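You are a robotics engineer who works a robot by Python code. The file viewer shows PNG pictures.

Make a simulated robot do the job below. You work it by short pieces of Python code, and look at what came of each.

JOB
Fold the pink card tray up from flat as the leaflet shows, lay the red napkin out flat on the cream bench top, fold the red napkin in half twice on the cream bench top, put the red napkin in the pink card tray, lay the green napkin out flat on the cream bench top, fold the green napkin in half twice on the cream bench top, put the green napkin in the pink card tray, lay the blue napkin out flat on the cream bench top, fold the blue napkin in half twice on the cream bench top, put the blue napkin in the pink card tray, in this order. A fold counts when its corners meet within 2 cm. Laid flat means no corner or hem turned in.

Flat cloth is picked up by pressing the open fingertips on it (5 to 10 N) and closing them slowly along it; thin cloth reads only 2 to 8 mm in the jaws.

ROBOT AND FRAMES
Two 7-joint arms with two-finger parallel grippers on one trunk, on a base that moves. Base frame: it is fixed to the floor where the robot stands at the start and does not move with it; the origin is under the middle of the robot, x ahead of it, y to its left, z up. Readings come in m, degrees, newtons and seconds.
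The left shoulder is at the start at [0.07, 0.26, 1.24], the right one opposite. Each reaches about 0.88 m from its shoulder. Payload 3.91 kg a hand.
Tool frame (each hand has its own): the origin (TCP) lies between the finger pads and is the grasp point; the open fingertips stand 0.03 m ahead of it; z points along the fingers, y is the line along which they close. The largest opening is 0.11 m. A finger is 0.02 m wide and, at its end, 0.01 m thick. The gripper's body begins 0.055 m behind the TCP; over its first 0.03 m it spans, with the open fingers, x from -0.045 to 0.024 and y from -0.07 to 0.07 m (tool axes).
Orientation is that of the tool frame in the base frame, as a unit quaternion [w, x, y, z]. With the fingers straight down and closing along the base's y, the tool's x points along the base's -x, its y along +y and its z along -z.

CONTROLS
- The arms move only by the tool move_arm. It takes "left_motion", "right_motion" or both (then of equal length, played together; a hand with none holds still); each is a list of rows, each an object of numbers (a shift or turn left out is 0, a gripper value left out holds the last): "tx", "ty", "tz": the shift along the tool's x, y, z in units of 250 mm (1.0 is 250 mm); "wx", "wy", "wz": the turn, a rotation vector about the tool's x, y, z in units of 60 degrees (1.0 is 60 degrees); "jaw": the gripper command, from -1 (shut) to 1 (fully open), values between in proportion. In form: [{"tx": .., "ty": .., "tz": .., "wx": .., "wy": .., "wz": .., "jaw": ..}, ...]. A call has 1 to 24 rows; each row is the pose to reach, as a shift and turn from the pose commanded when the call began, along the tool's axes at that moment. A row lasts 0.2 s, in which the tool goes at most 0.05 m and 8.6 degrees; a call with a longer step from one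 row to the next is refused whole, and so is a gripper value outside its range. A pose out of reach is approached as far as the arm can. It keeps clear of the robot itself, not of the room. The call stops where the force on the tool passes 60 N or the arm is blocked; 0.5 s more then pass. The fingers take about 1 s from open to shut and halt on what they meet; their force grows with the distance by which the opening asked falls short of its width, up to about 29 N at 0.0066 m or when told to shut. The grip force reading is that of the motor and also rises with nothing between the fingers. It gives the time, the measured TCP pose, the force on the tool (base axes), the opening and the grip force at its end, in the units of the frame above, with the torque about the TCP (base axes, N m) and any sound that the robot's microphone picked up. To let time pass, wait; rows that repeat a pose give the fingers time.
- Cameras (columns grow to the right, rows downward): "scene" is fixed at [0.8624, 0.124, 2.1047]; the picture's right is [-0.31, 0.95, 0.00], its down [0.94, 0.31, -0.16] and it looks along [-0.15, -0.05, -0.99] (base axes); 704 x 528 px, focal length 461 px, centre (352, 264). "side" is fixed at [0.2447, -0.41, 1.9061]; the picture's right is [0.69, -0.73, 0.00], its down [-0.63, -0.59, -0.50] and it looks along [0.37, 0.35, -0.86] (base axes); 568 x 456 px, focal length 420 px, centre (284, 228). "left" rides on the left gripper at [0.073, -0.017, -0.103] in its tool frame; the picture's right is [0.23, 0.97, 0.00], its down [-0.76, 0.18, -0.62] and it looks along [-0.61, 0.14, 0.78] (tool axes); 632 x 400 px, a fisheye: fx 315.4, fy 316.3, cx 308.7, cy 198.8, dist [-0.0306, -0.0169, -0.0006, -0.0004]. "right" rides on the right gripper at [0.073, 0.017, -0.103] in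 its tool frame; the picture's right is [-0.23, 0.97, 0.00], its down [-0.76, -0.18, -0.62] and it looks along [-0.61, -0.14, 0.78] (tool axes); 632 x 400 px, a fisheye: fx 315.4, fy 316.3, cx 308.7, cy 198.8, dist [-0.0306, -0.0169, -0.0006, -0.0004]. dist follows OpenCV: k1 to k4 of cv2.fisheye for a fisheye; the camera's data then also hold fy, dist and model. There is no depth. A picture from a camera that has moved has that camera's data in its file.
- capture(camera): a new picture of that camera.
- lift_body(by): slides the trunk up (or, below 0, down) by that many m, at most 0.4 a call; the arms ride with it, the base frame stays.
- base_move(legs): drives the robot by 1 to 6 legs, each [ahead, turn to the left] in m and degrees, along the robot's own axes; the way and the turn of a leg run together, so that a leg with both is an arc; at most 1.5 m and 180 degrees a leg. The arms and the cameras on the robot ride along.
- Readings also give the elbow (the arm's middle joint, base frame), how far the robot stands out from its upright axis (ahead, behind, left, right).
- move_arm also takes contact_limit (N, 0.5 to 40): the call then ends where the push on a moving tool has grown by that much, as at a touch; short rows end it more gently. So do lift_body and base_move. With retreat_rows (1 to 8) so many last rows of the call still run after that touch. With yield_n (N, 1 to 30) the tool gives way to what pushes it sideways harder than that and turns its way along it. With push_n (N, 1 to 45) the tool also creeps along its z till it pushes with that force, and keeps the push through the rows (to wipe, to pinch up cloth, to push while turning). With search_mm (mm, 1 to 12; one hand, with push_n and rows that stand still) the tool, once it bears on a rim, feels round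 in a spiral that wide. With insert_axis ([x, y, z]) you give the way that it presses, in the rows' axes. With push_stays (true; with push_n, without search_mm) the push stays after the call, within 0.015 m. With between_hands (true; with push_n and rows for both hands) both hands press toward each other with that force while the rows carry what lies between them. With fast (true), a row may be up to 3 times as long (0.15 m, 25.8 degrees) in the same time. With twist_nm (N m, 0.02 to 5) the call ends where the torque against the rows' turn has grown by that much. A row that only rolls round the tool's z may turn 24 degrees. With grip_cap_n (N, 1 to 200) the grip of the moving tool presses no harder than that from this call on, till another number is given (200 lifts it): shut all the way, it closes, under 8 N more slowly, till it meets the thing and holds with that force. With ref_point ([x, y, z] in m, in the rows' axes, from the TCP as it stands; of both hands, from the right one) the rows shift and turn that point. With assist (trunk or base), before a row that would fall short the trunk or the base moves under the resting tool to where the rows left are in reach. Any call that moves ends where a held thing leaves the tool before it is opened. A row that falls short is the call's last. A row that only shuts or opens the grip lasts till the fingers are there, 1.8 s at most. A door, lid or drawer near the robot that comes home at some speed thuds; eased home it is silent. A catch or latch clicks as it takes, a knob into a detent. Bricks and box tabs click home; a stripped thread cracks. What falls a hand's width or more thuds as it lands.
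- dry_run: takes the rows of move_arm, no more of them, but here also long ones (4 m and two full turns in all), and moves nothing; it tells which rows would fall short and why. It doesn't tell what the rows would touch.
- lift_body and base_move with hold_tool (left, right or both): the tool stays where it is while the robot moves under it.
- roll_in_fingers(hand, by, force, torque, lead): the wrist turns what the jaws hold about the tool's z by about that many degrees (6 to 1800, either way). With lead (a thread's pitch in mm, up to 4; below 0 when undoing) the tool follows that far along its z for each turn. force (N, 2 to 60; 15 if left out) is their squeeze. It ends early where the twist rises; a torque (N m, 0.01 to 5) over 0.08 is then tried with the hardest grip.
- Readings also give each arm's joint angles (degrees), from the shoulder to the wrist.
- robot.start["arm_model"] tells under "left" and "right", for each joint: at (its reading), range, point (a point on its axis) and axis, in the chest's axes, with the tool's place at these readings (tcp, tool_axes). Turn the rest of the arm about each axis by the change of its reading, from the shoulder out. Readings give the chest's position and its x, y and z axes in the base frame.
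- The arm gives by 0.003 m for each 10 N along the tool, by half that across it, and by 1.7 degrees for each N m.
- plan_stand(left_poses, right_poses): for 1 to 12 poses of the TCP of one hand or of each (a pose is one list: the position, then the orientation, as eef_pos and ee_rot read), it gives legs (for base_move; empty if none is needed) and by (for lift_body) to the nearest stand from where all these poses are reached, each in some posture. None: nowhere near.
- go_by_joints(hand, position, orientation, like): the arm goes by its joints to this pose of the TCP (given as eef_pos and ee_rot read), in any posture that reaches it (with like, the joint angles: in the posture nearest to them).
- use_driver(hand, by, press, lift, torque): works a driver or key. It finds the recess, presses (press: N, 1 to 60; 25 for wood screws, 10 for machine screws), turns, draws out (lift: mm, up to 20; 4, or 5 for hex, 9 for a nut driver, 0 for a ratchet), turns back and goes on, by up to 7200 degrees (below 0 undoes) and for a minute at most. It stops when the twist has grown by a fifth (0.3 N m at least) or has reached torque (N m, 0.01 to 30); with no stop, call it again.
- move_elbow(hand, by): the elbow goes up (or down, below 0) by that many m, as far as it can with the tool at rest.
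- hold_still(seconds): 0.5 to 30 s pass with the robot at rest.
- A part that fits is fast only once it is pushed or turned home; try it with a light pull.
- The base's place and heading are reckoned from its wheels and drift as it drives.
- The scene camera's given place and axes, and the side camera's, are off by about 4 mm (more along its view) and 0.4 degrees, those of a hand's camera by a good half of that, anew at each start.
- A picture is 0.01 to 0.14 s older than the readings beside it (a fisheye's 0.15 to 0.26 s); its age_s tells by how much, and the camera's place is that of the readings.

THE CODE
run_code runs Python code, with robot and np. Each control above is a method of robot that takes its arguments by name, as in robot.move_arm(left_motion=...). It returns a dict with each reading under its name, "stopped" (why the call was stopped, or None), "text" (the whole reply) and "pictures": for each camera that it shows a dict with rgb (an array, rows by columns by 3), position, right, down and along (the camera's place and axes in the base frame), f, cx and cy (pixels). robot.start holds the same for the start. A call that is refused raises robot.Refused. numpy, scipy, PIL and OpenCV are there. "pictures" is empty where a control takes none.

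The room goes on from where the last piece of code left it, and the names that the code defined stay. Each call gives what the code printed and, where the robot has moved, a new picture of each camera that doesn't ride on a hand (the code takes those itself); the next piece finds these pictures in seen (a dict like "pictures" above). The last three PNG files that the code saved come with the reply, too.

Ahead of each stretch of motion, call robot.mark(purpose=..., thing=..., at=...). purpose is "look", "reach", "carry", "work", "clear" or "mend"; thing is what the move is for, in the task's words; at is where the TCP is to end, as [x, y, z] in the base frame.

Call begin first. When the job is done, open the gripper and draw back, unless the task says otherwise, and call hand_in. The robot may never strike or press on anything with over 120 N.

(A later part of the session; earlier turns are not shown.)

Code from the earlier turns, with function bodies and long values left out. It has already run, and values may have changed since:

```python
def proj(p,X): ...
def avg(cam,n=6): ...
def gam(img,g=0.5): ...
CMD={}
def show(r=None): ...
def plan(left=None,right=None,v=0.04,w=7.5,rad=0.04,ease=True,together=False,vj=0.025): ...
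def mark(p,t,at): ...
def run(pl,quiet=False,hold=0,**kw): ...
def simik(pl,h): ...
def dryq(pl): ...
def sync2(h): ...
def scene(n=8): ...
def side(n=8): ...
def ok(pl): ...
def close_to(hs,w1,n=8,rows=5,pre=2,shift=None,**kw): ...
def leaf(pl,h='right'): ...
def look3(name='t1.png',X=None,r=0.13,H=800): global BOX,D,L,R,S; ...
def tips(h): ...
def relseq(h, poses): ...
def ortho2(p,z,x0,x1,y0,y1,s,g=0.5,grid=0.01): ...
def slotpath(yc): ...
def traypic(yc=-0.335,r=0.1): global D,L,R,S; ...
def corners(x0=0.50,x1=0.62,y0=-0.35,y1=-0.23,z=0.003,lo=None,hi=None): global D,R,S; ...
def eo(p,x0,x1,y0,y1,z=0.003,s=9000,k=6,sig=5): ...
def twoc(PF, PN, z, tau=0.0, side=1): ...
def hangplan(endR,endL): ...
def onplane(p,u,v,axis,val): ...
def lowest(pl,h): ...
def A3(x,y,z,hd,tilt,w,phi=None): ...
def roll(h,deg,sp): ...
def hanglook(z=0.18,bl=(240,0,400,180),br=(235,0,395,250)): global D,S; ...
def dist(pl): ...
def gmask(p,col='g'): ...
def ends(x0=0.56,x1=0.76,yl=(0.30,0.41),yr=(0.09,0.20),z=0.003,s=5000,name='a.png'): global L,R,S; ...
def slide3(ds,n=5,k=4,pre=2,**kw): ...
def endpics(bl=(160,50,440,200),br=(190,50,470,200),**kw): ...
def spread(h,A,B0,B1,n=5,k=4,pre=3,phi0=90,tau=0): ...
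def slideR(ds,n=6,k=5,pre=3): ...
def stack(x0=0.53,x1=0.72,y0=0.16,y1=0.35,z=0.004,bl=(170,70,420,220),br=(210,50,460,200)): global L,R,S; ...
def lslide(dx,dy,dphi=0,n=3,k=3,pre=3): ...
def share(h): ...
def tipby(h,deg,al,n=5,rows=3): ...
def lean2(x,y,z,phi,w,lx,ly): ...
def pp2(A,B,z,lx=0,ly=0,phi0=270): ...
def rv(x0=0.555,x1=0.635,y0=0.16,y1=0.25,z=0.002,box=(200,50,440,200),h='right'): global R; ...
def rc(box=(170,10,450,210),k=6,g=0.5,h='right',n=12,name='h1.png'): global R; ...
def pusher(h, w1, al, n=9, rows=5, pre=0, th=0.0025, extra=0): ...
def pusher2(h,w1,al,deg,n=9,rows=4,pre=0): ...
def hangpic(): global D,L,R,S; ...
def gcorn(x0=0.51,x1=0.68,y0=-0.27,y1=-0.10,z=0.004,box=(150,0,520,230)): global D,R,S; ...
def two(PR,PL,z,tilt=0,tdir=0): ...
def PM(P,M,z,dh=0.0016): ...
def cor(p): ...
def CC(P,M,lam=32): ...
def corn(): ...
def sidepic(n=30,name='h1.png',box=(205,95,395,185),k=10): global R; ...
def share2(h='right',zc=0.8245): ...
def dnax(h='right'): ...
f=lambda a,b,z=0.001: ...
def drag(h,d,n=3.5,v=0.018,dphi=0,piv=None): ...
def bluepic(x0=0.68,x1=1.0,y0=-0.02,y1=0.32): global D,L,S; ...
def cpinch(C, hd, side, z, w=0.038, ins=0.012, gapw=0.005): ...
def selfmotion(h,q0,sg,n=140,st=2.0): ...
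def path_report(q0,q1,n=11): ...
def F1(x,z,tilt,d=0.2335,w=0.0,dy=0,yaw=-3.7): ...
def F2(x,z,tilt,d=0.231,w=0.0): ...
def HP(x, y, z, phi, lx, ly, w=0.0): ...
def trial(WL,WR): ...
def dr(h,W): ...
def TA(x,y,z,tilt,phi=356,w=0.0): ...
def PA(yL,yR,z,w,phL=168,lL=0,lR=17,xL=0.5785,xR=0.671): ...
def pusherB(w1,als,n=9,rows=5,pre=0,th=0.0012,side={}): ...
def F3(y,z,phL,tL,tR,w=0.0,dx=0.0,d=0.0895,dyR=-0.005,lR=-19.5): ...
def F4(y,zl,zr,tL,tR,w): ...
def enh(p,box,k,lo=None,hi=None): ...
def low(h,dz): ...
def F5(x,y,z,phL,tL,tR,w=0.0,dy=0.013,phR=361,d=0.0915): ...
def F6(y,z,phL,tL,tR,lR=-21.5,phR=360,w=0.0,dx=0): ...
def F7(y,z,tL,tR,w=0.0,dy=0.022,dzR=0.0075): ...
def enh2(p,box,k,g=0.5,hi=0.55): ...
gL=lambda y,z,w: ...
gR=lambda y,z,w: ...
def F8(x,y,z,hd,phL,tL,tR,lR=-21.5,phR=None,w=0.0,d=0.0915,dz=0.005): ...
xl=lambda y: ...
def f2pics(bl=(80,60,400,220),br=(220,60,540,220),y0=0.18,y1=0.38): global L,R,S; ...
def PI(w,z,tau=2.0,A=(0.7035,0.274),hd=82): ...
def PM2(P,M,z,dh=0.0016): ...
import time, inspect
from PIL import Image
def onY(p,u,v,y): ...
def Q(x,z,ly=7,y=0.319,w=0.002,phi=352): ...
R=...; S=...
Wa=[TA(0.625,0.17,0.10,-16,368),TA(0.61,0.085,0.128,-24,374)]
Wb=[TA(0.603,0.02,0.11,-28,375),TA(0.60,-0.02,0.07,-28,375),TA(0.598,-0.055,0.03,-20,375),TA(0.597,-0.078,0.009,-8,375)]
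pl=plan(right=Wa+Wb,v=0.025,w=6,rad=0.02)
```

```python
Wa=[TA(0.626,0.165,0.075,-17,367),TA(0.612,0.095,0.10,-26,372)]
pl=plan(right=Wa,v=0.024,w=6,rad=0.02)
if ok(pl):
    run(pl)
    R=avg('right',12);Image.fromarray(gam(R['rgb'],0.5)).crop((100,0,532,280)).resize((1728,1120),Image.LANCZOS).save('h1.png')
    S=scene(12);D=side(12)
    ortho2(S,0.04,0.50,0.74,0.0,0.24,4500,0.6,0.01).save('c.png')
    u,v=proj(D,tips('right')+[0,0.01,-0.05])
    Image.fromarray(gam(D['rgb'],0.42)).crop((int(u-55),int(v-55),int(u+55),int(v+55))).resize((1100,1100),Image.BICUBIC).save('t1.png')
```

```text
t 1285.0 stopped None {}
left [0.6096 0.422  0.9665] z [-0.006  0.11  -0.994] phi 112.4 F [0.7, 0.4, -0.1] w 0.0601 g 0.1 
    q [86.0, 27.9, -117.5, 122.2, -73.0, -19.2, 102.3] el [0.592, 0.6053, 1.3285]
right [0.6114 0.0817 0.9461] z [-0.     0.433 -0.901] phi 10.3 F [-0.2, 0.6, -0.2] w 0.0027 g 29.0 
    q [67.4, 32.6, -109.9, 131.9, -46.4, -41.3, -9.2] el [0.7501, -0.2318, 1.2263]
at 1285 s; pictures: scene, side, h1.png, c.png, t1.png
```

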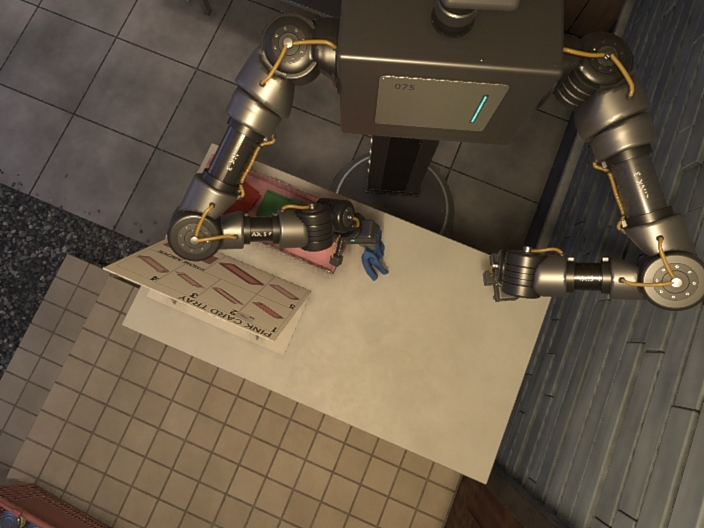

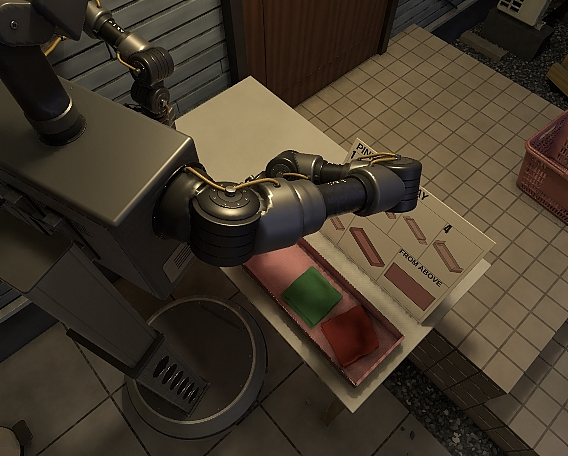

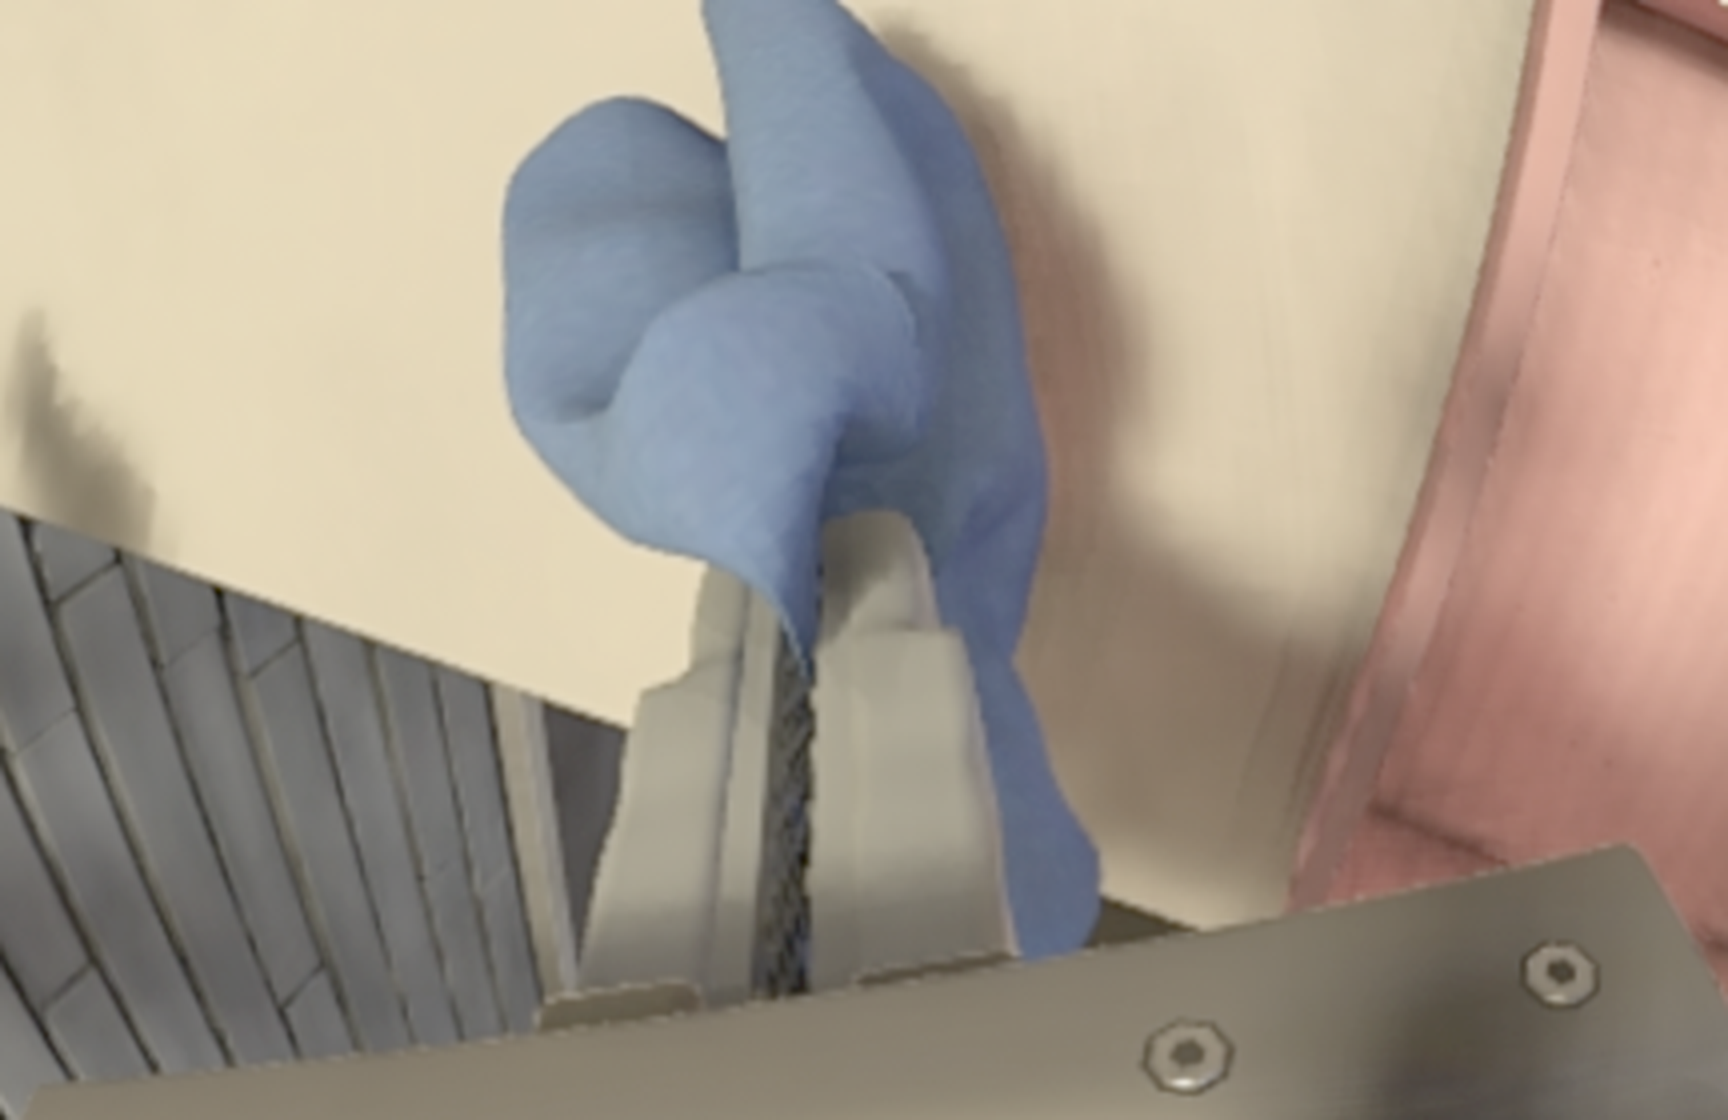

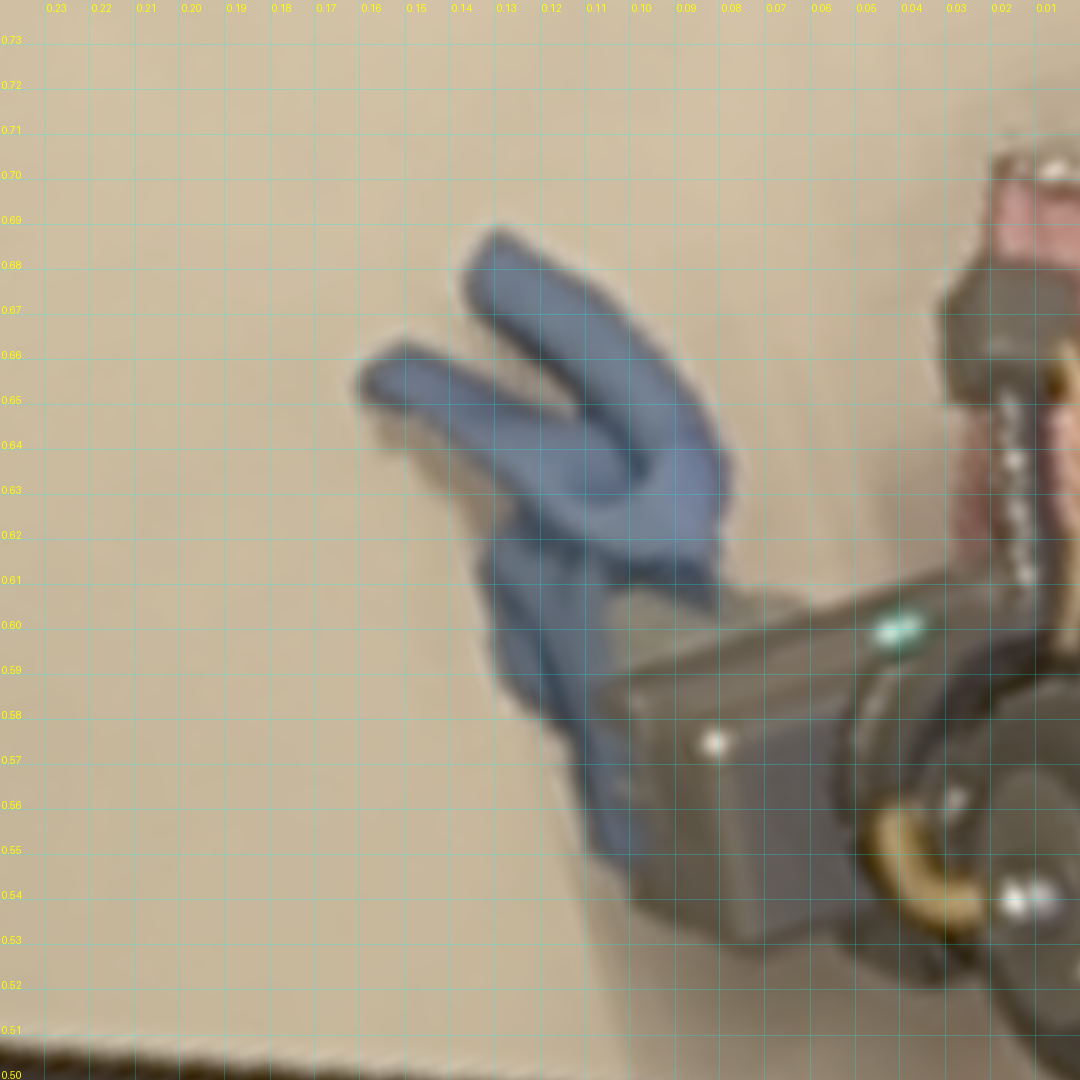

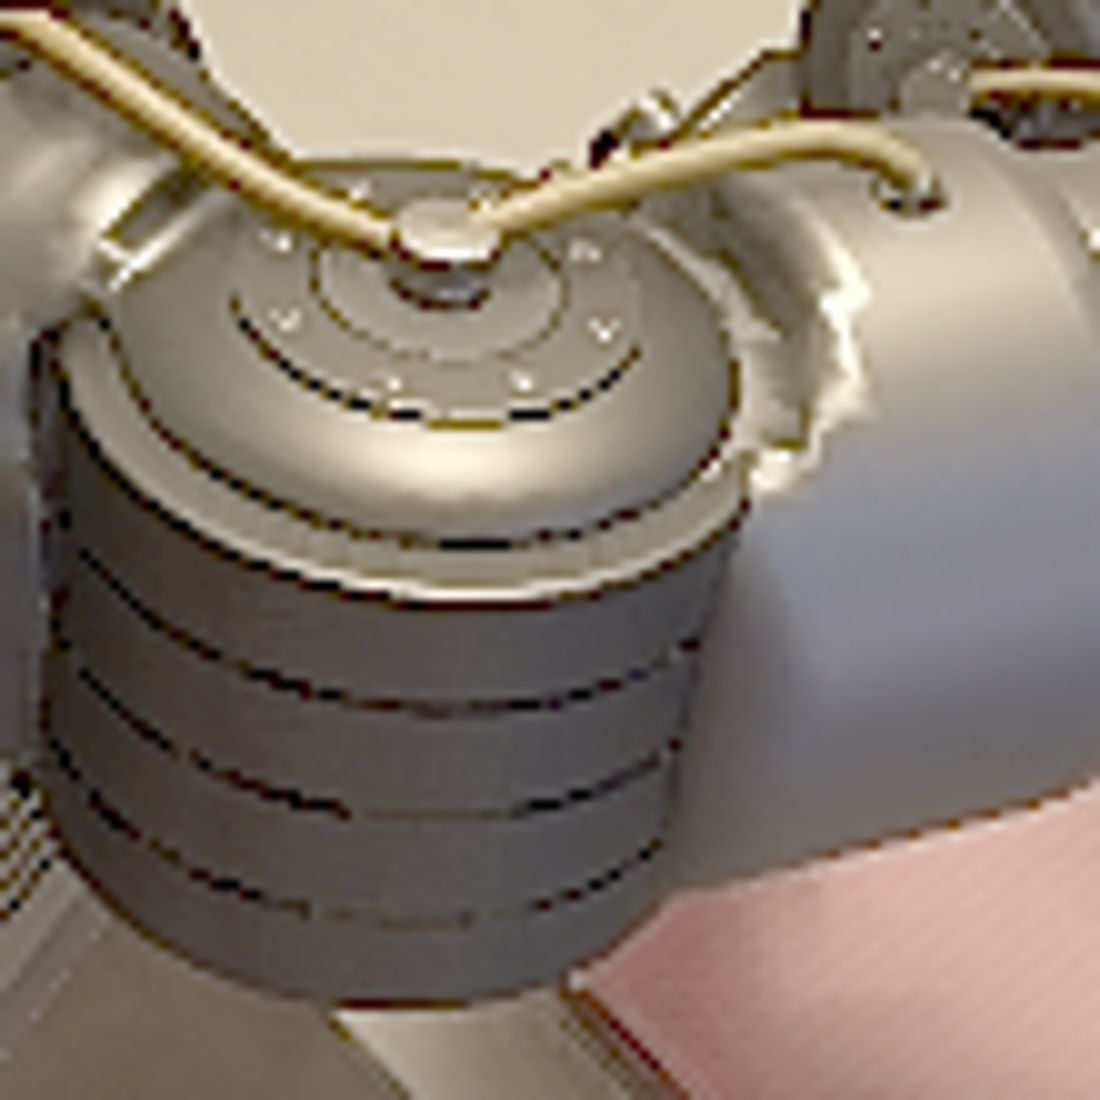

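```python
Wb=[TA(0.601,0.025,0.105,-29,374),TA(0.598,-0.012,0.088,-29,375),TA(0.597,-0.032,0.06,-27,375)]
pl=plan(right=Wb,v=0.02,w=6,rad=0.02)
if ok(pl):
    run(pl)
    R=avg('right',12);Image.fromarray(gam(R['rgb'],0.5)).crop((100,0,532,280)).resize((1728,1120),Image.LANCZOS).save('h1.png')
    S=scene(12);D=side(12)
    ortho2(S,0.03,0.48,0.72,-0.12,0.12,4500,0.6,0.01).save('c.png')
    u,v=proj(D,tips('right')+[0,0.01,-0.03])
    Image.fromarray(gam(D['rgb'],0.42)).crop((int(u-55),int(v-55),int(u+55),int(v+55))).resize((1100,1100),Image.BICUBIC).save('t1.png')
```

```text
t 1287.4 stopped None {}
left [0.6102 0.4227 0.9671] z [-0.006  0.11  -0.994] phi 112.4 F [-0.6, -0.4, 0.6] w 0.0601 g 0.1 
    q [86.0, 27.9, -117.5, 122.2, -73.0, -19.2, 102.3] el [0.592, 0.6053, 1.3285]
right [ 0.5951 -0.0466  0.9067] z [ 0.001  0.451 -0.892] phi 13.0 F [-0.7, -0.2, -0.2] w 0.0027 g 29.1 
    q [52.0, 59.4, -108.2, 132.1, -26.8, -35.5, -50.6] el [0.6459, -0.3934, 1.2228]
at 1288 s; pictures: scene, side, h1.png, c.png, t1.png
```

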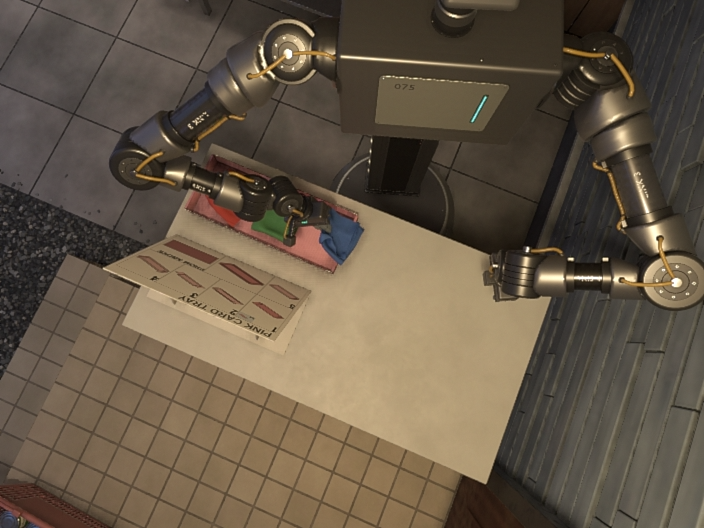

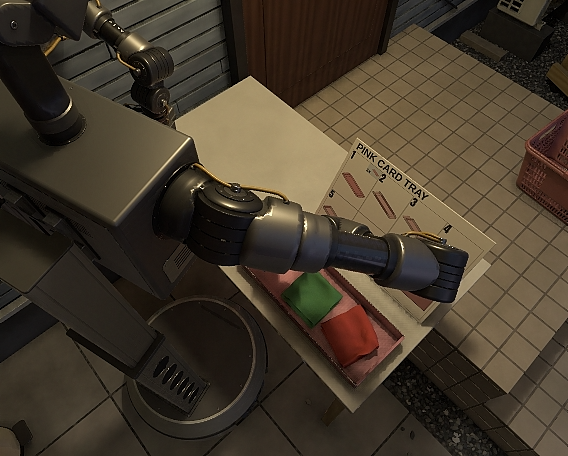

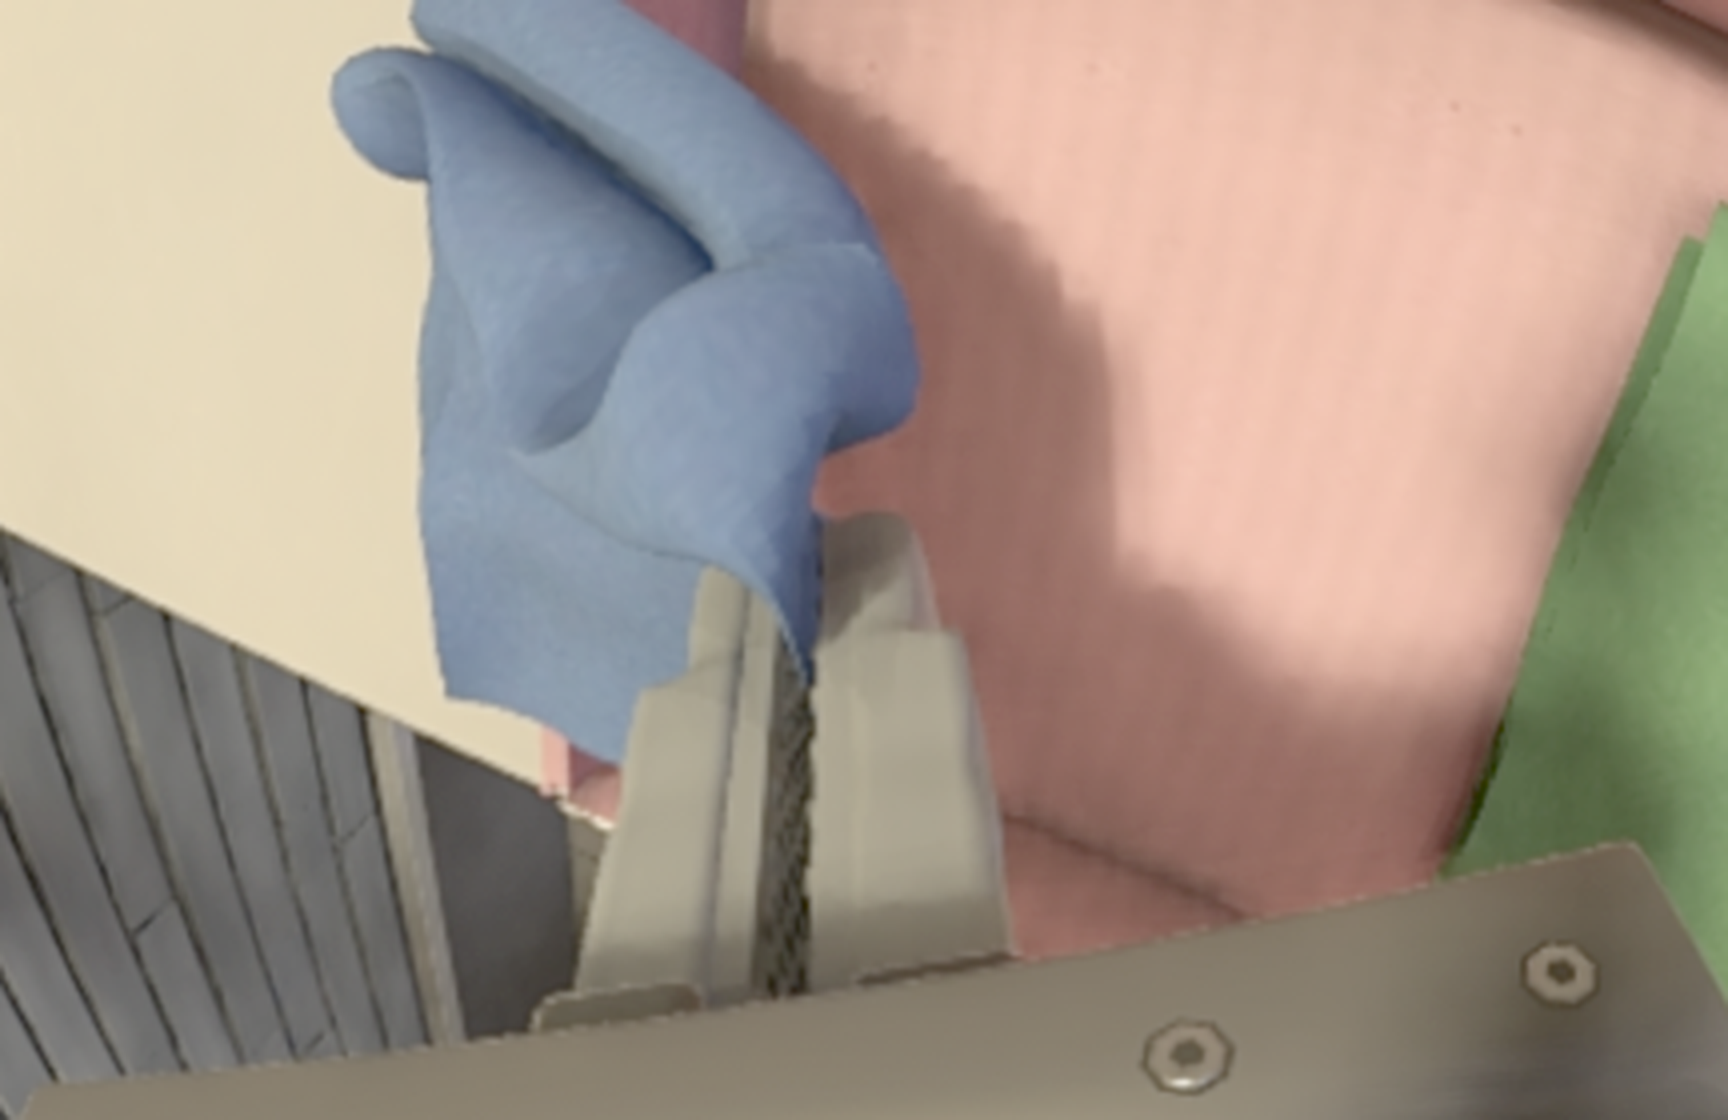

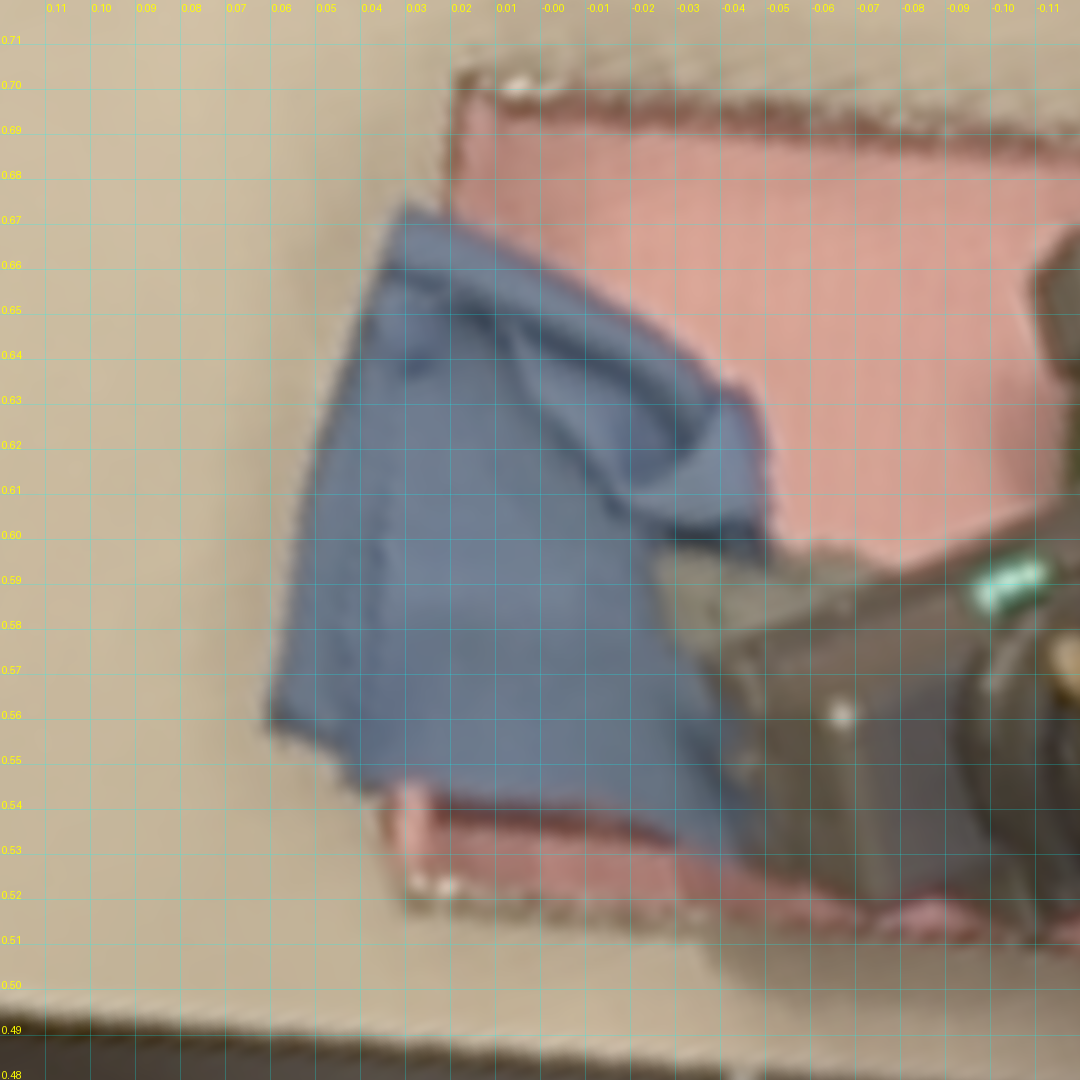

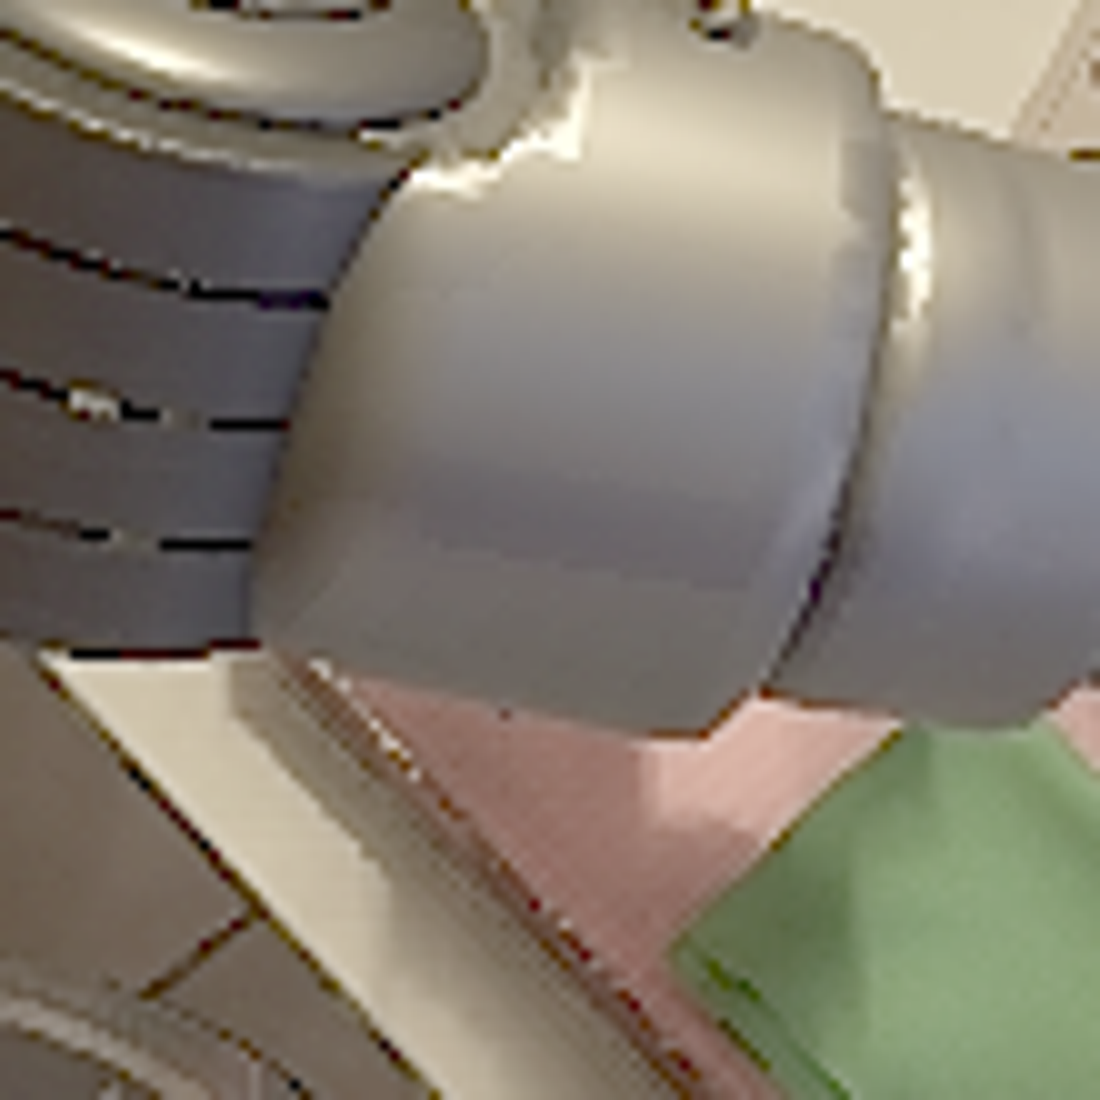

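```python
Wc=[TA(0.601,-0.058,0.046,-22,378),TA(0.603,-0.078,0.032,-17,381),TA(0.603,-0.081,0.014,-12,381)]
pl=plan(right=Wc,v=0.014,w=5,rad=0.012)
if ok(pl):
    run(pl)
    R=avg('right',12);Image.fromarray(gam(R['rgb'],0.5)).crop((100,0,532,280)).resize((1728,1120),Image.LANCZOS).save('h1.png')
    S=scene(12);D=side(12)
    ortho2(S,0.01,0.48,0.72,-0.17,0.07,4500,0.6,0.01).save('c.png')
    u,v=proj(D,tips('right'))
    Image.fromarray(gam(D['rgb'],0.42)).crop((int(u-55),int(v-55),int(u+55),int(v+55))).resize((1100,1100),Image.BICUBIC).save('t1.png')
```

```text
t 1289.5 stopped None {}
left [0.6101 0.4227 0.967 ] z [-0.006  0.11  -0.994] phi 112.4 F [-0.3, -0.2, -0.6] w 0.0601 g 0.0 
    q [86.0, 27.9, -117.5, 122.2, -73.0, -19.2, 102.3] el [0.592, 0.6053, 1.3285]
right [ 0.6002 -0.0878  0.8631] z [ 0.002  0.207 -0.978] phi 20.4 F [-0.1, -0.1, 1.2] w 0.0027 g 29.0 
    q [54.6, 53.5, -111.5, 126.9, -41.4, -42.0, -44.7] el [0.6688, -0.3612, 1.2125]
at 1290 s; pictures: scene, side, h1.png, c.png, t1.png
```

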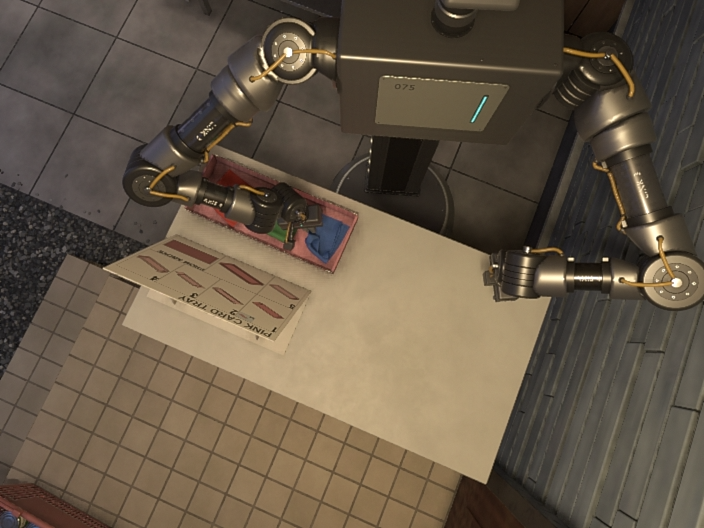

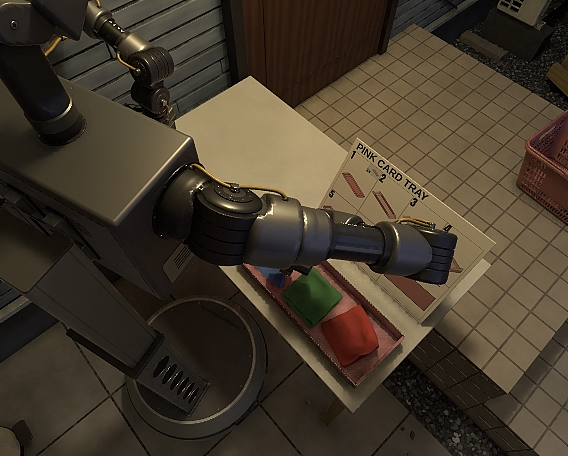

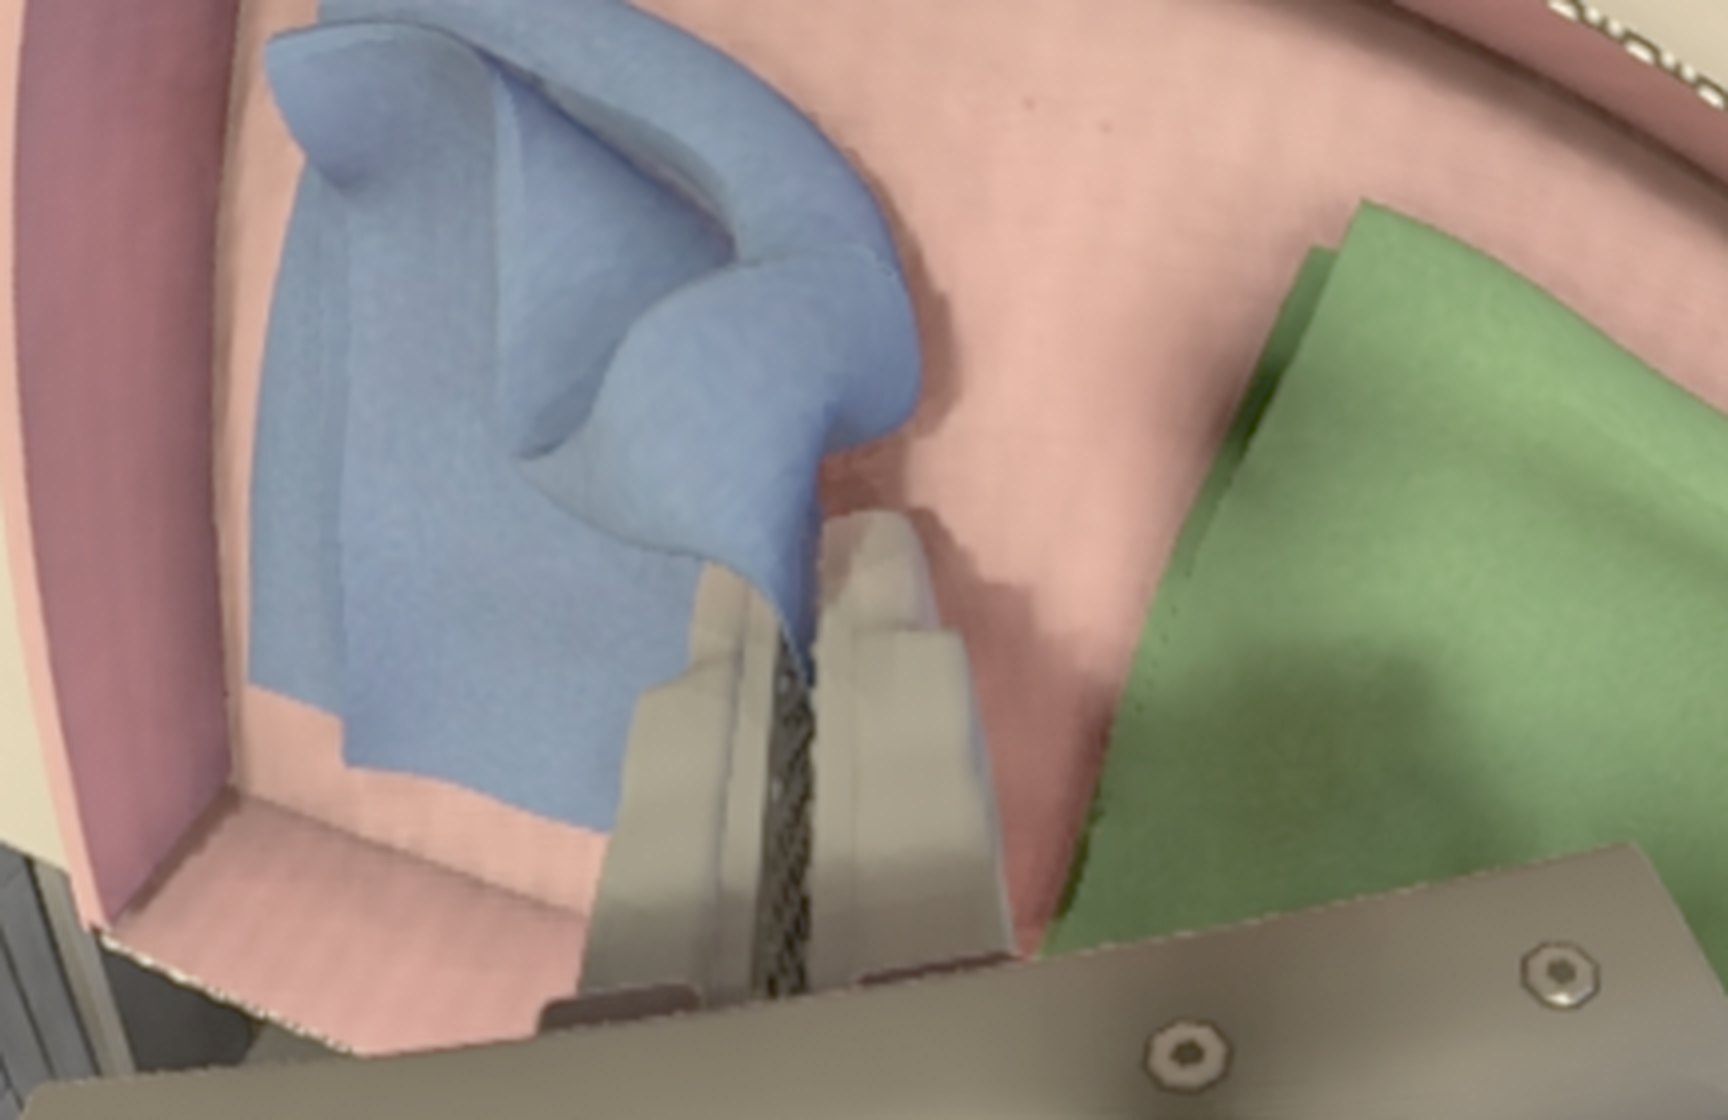

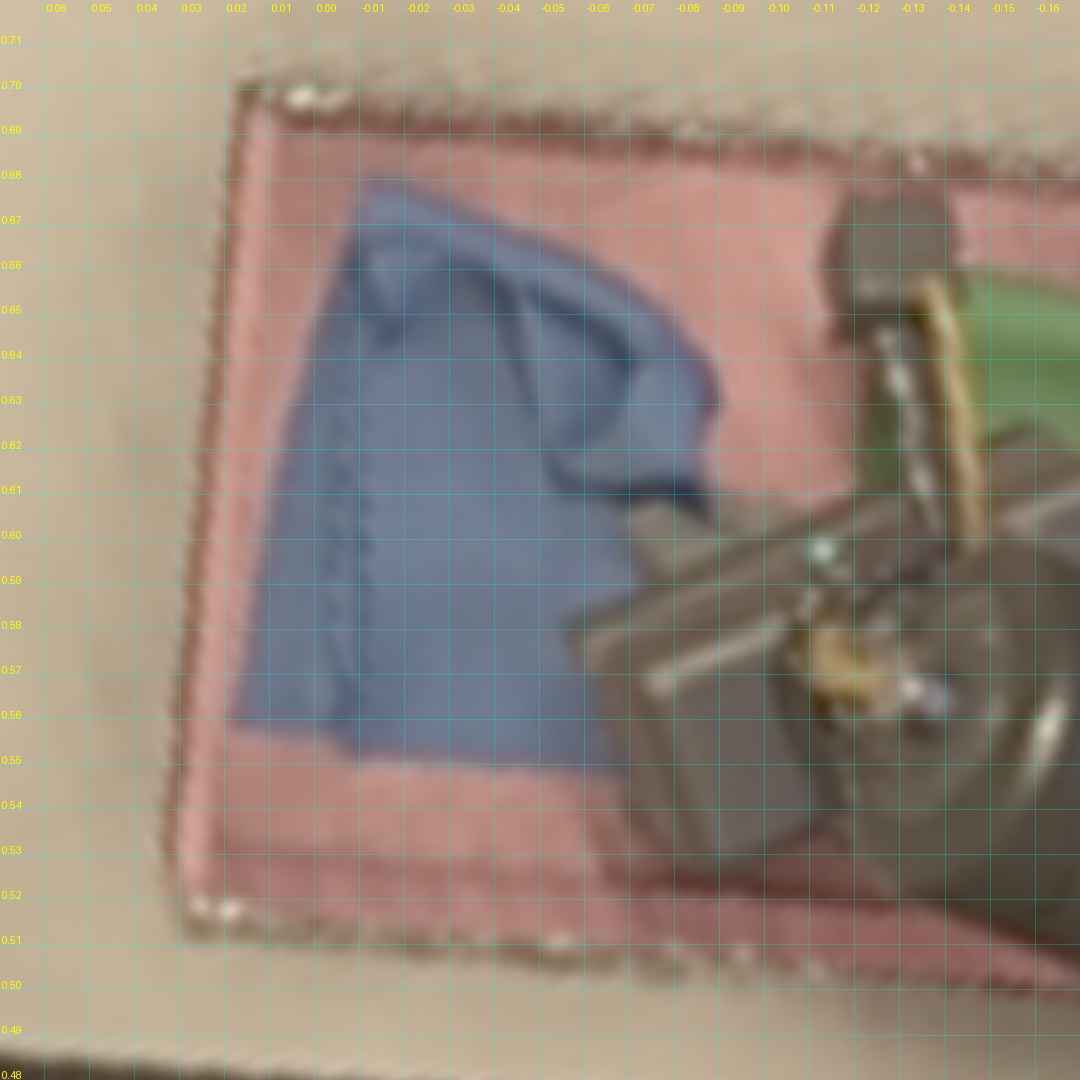

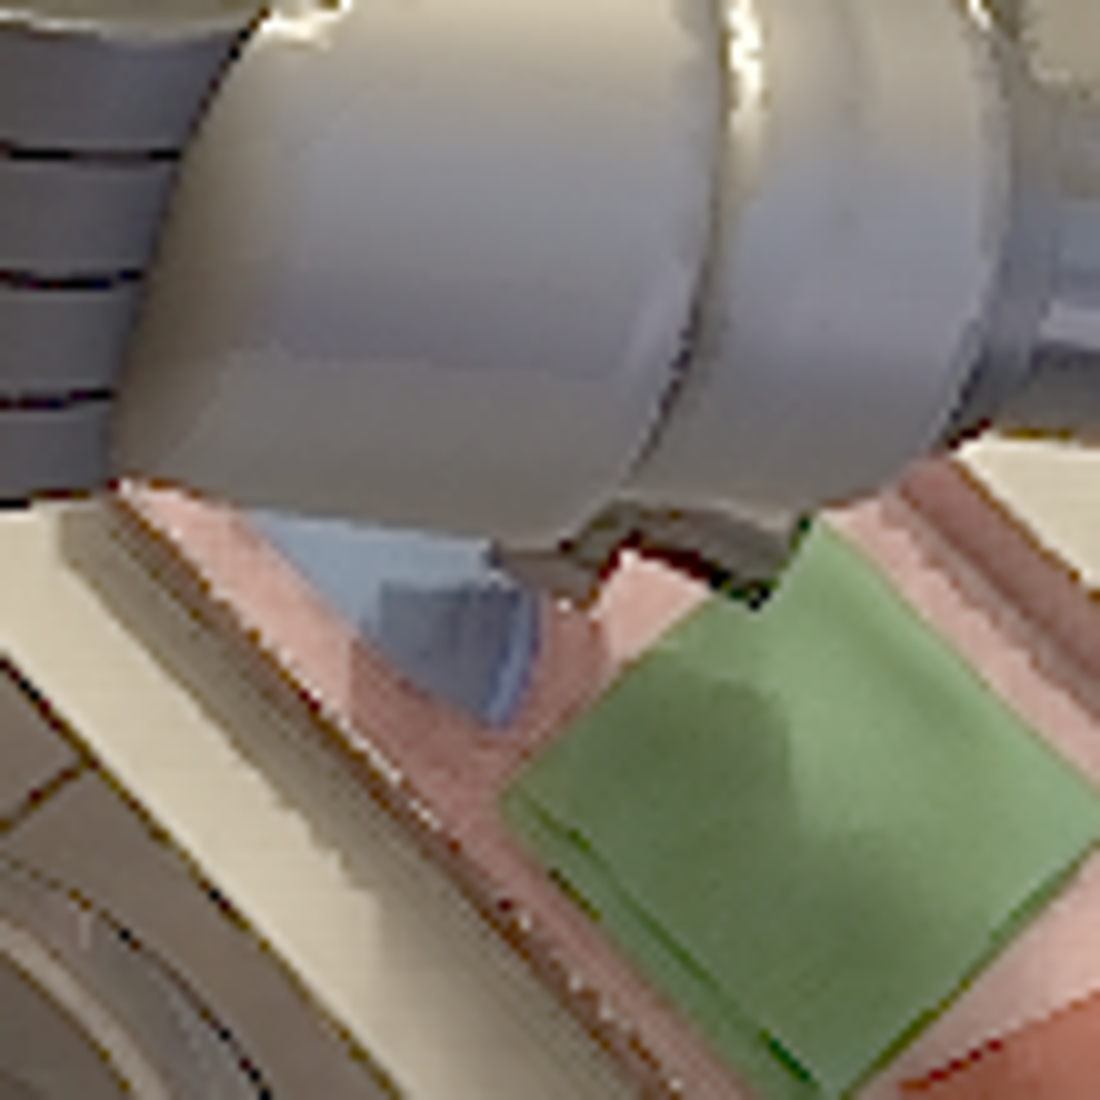

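```python
W=[TA(0.605,-0.088,0.013,-9,381,0.016),TA(0.607,-0.093,0.015,-6,381,0.028)]
pl=plan(right=W,v=0.01,vj=0.008,rad=0.004)
mark('clear','blue napkin',[0.607,-0.097,0.865])
if ok(pl):
    run(pl)
    time.sleep(1.0)
    R=avg('right',12);Image.fromarray(gam(R['rgb'],0.5)).crop((100,0,532,280)).resize((1728,1120),Image.LANCZOS).save('h1.png')
    S=scene(12);D=side(12)
    ortho2(S,0.01,0.48,0.72,-0.17,0.07,4500,0.6,0.01).save('c.png')
    u,v=proj(D,tips('right'))
    Image.fromarray(gam(D['rgb'],0.42)).crop((int(u-55),int(v-55),int(u+55),int(v+55))).resize((900,900),Image.BICUBIC).save('t1.png')
```

```text
t 1291.5 stopped None {}
left [0.6102 0.4227 0.9671] z [-0.006  0.11  -0.994] phi 112.4 F [0.3, -0.8, 0.0] w 0.0601 g 0.1 
    q [86.0, 27.9, -117.5, 122.2, -73.0, -19.1, 102.3] el [0.592, 0.6053, 1.3285]
right [ 0.604  -0.097   0.8648] z [-0.     0.101 -0.995] phi 20.4 F [-0.1, -0.3, 1.1] w 0.0307 g 0.0 
    q [59.7, 48.8, -115.6, 126.9, -50.8, -43.2, -32.6] el [0.6954, -0.3363, 1.2193]
at 1292 s; pictures: scene, side, h1.png, c.png, t1.png
```

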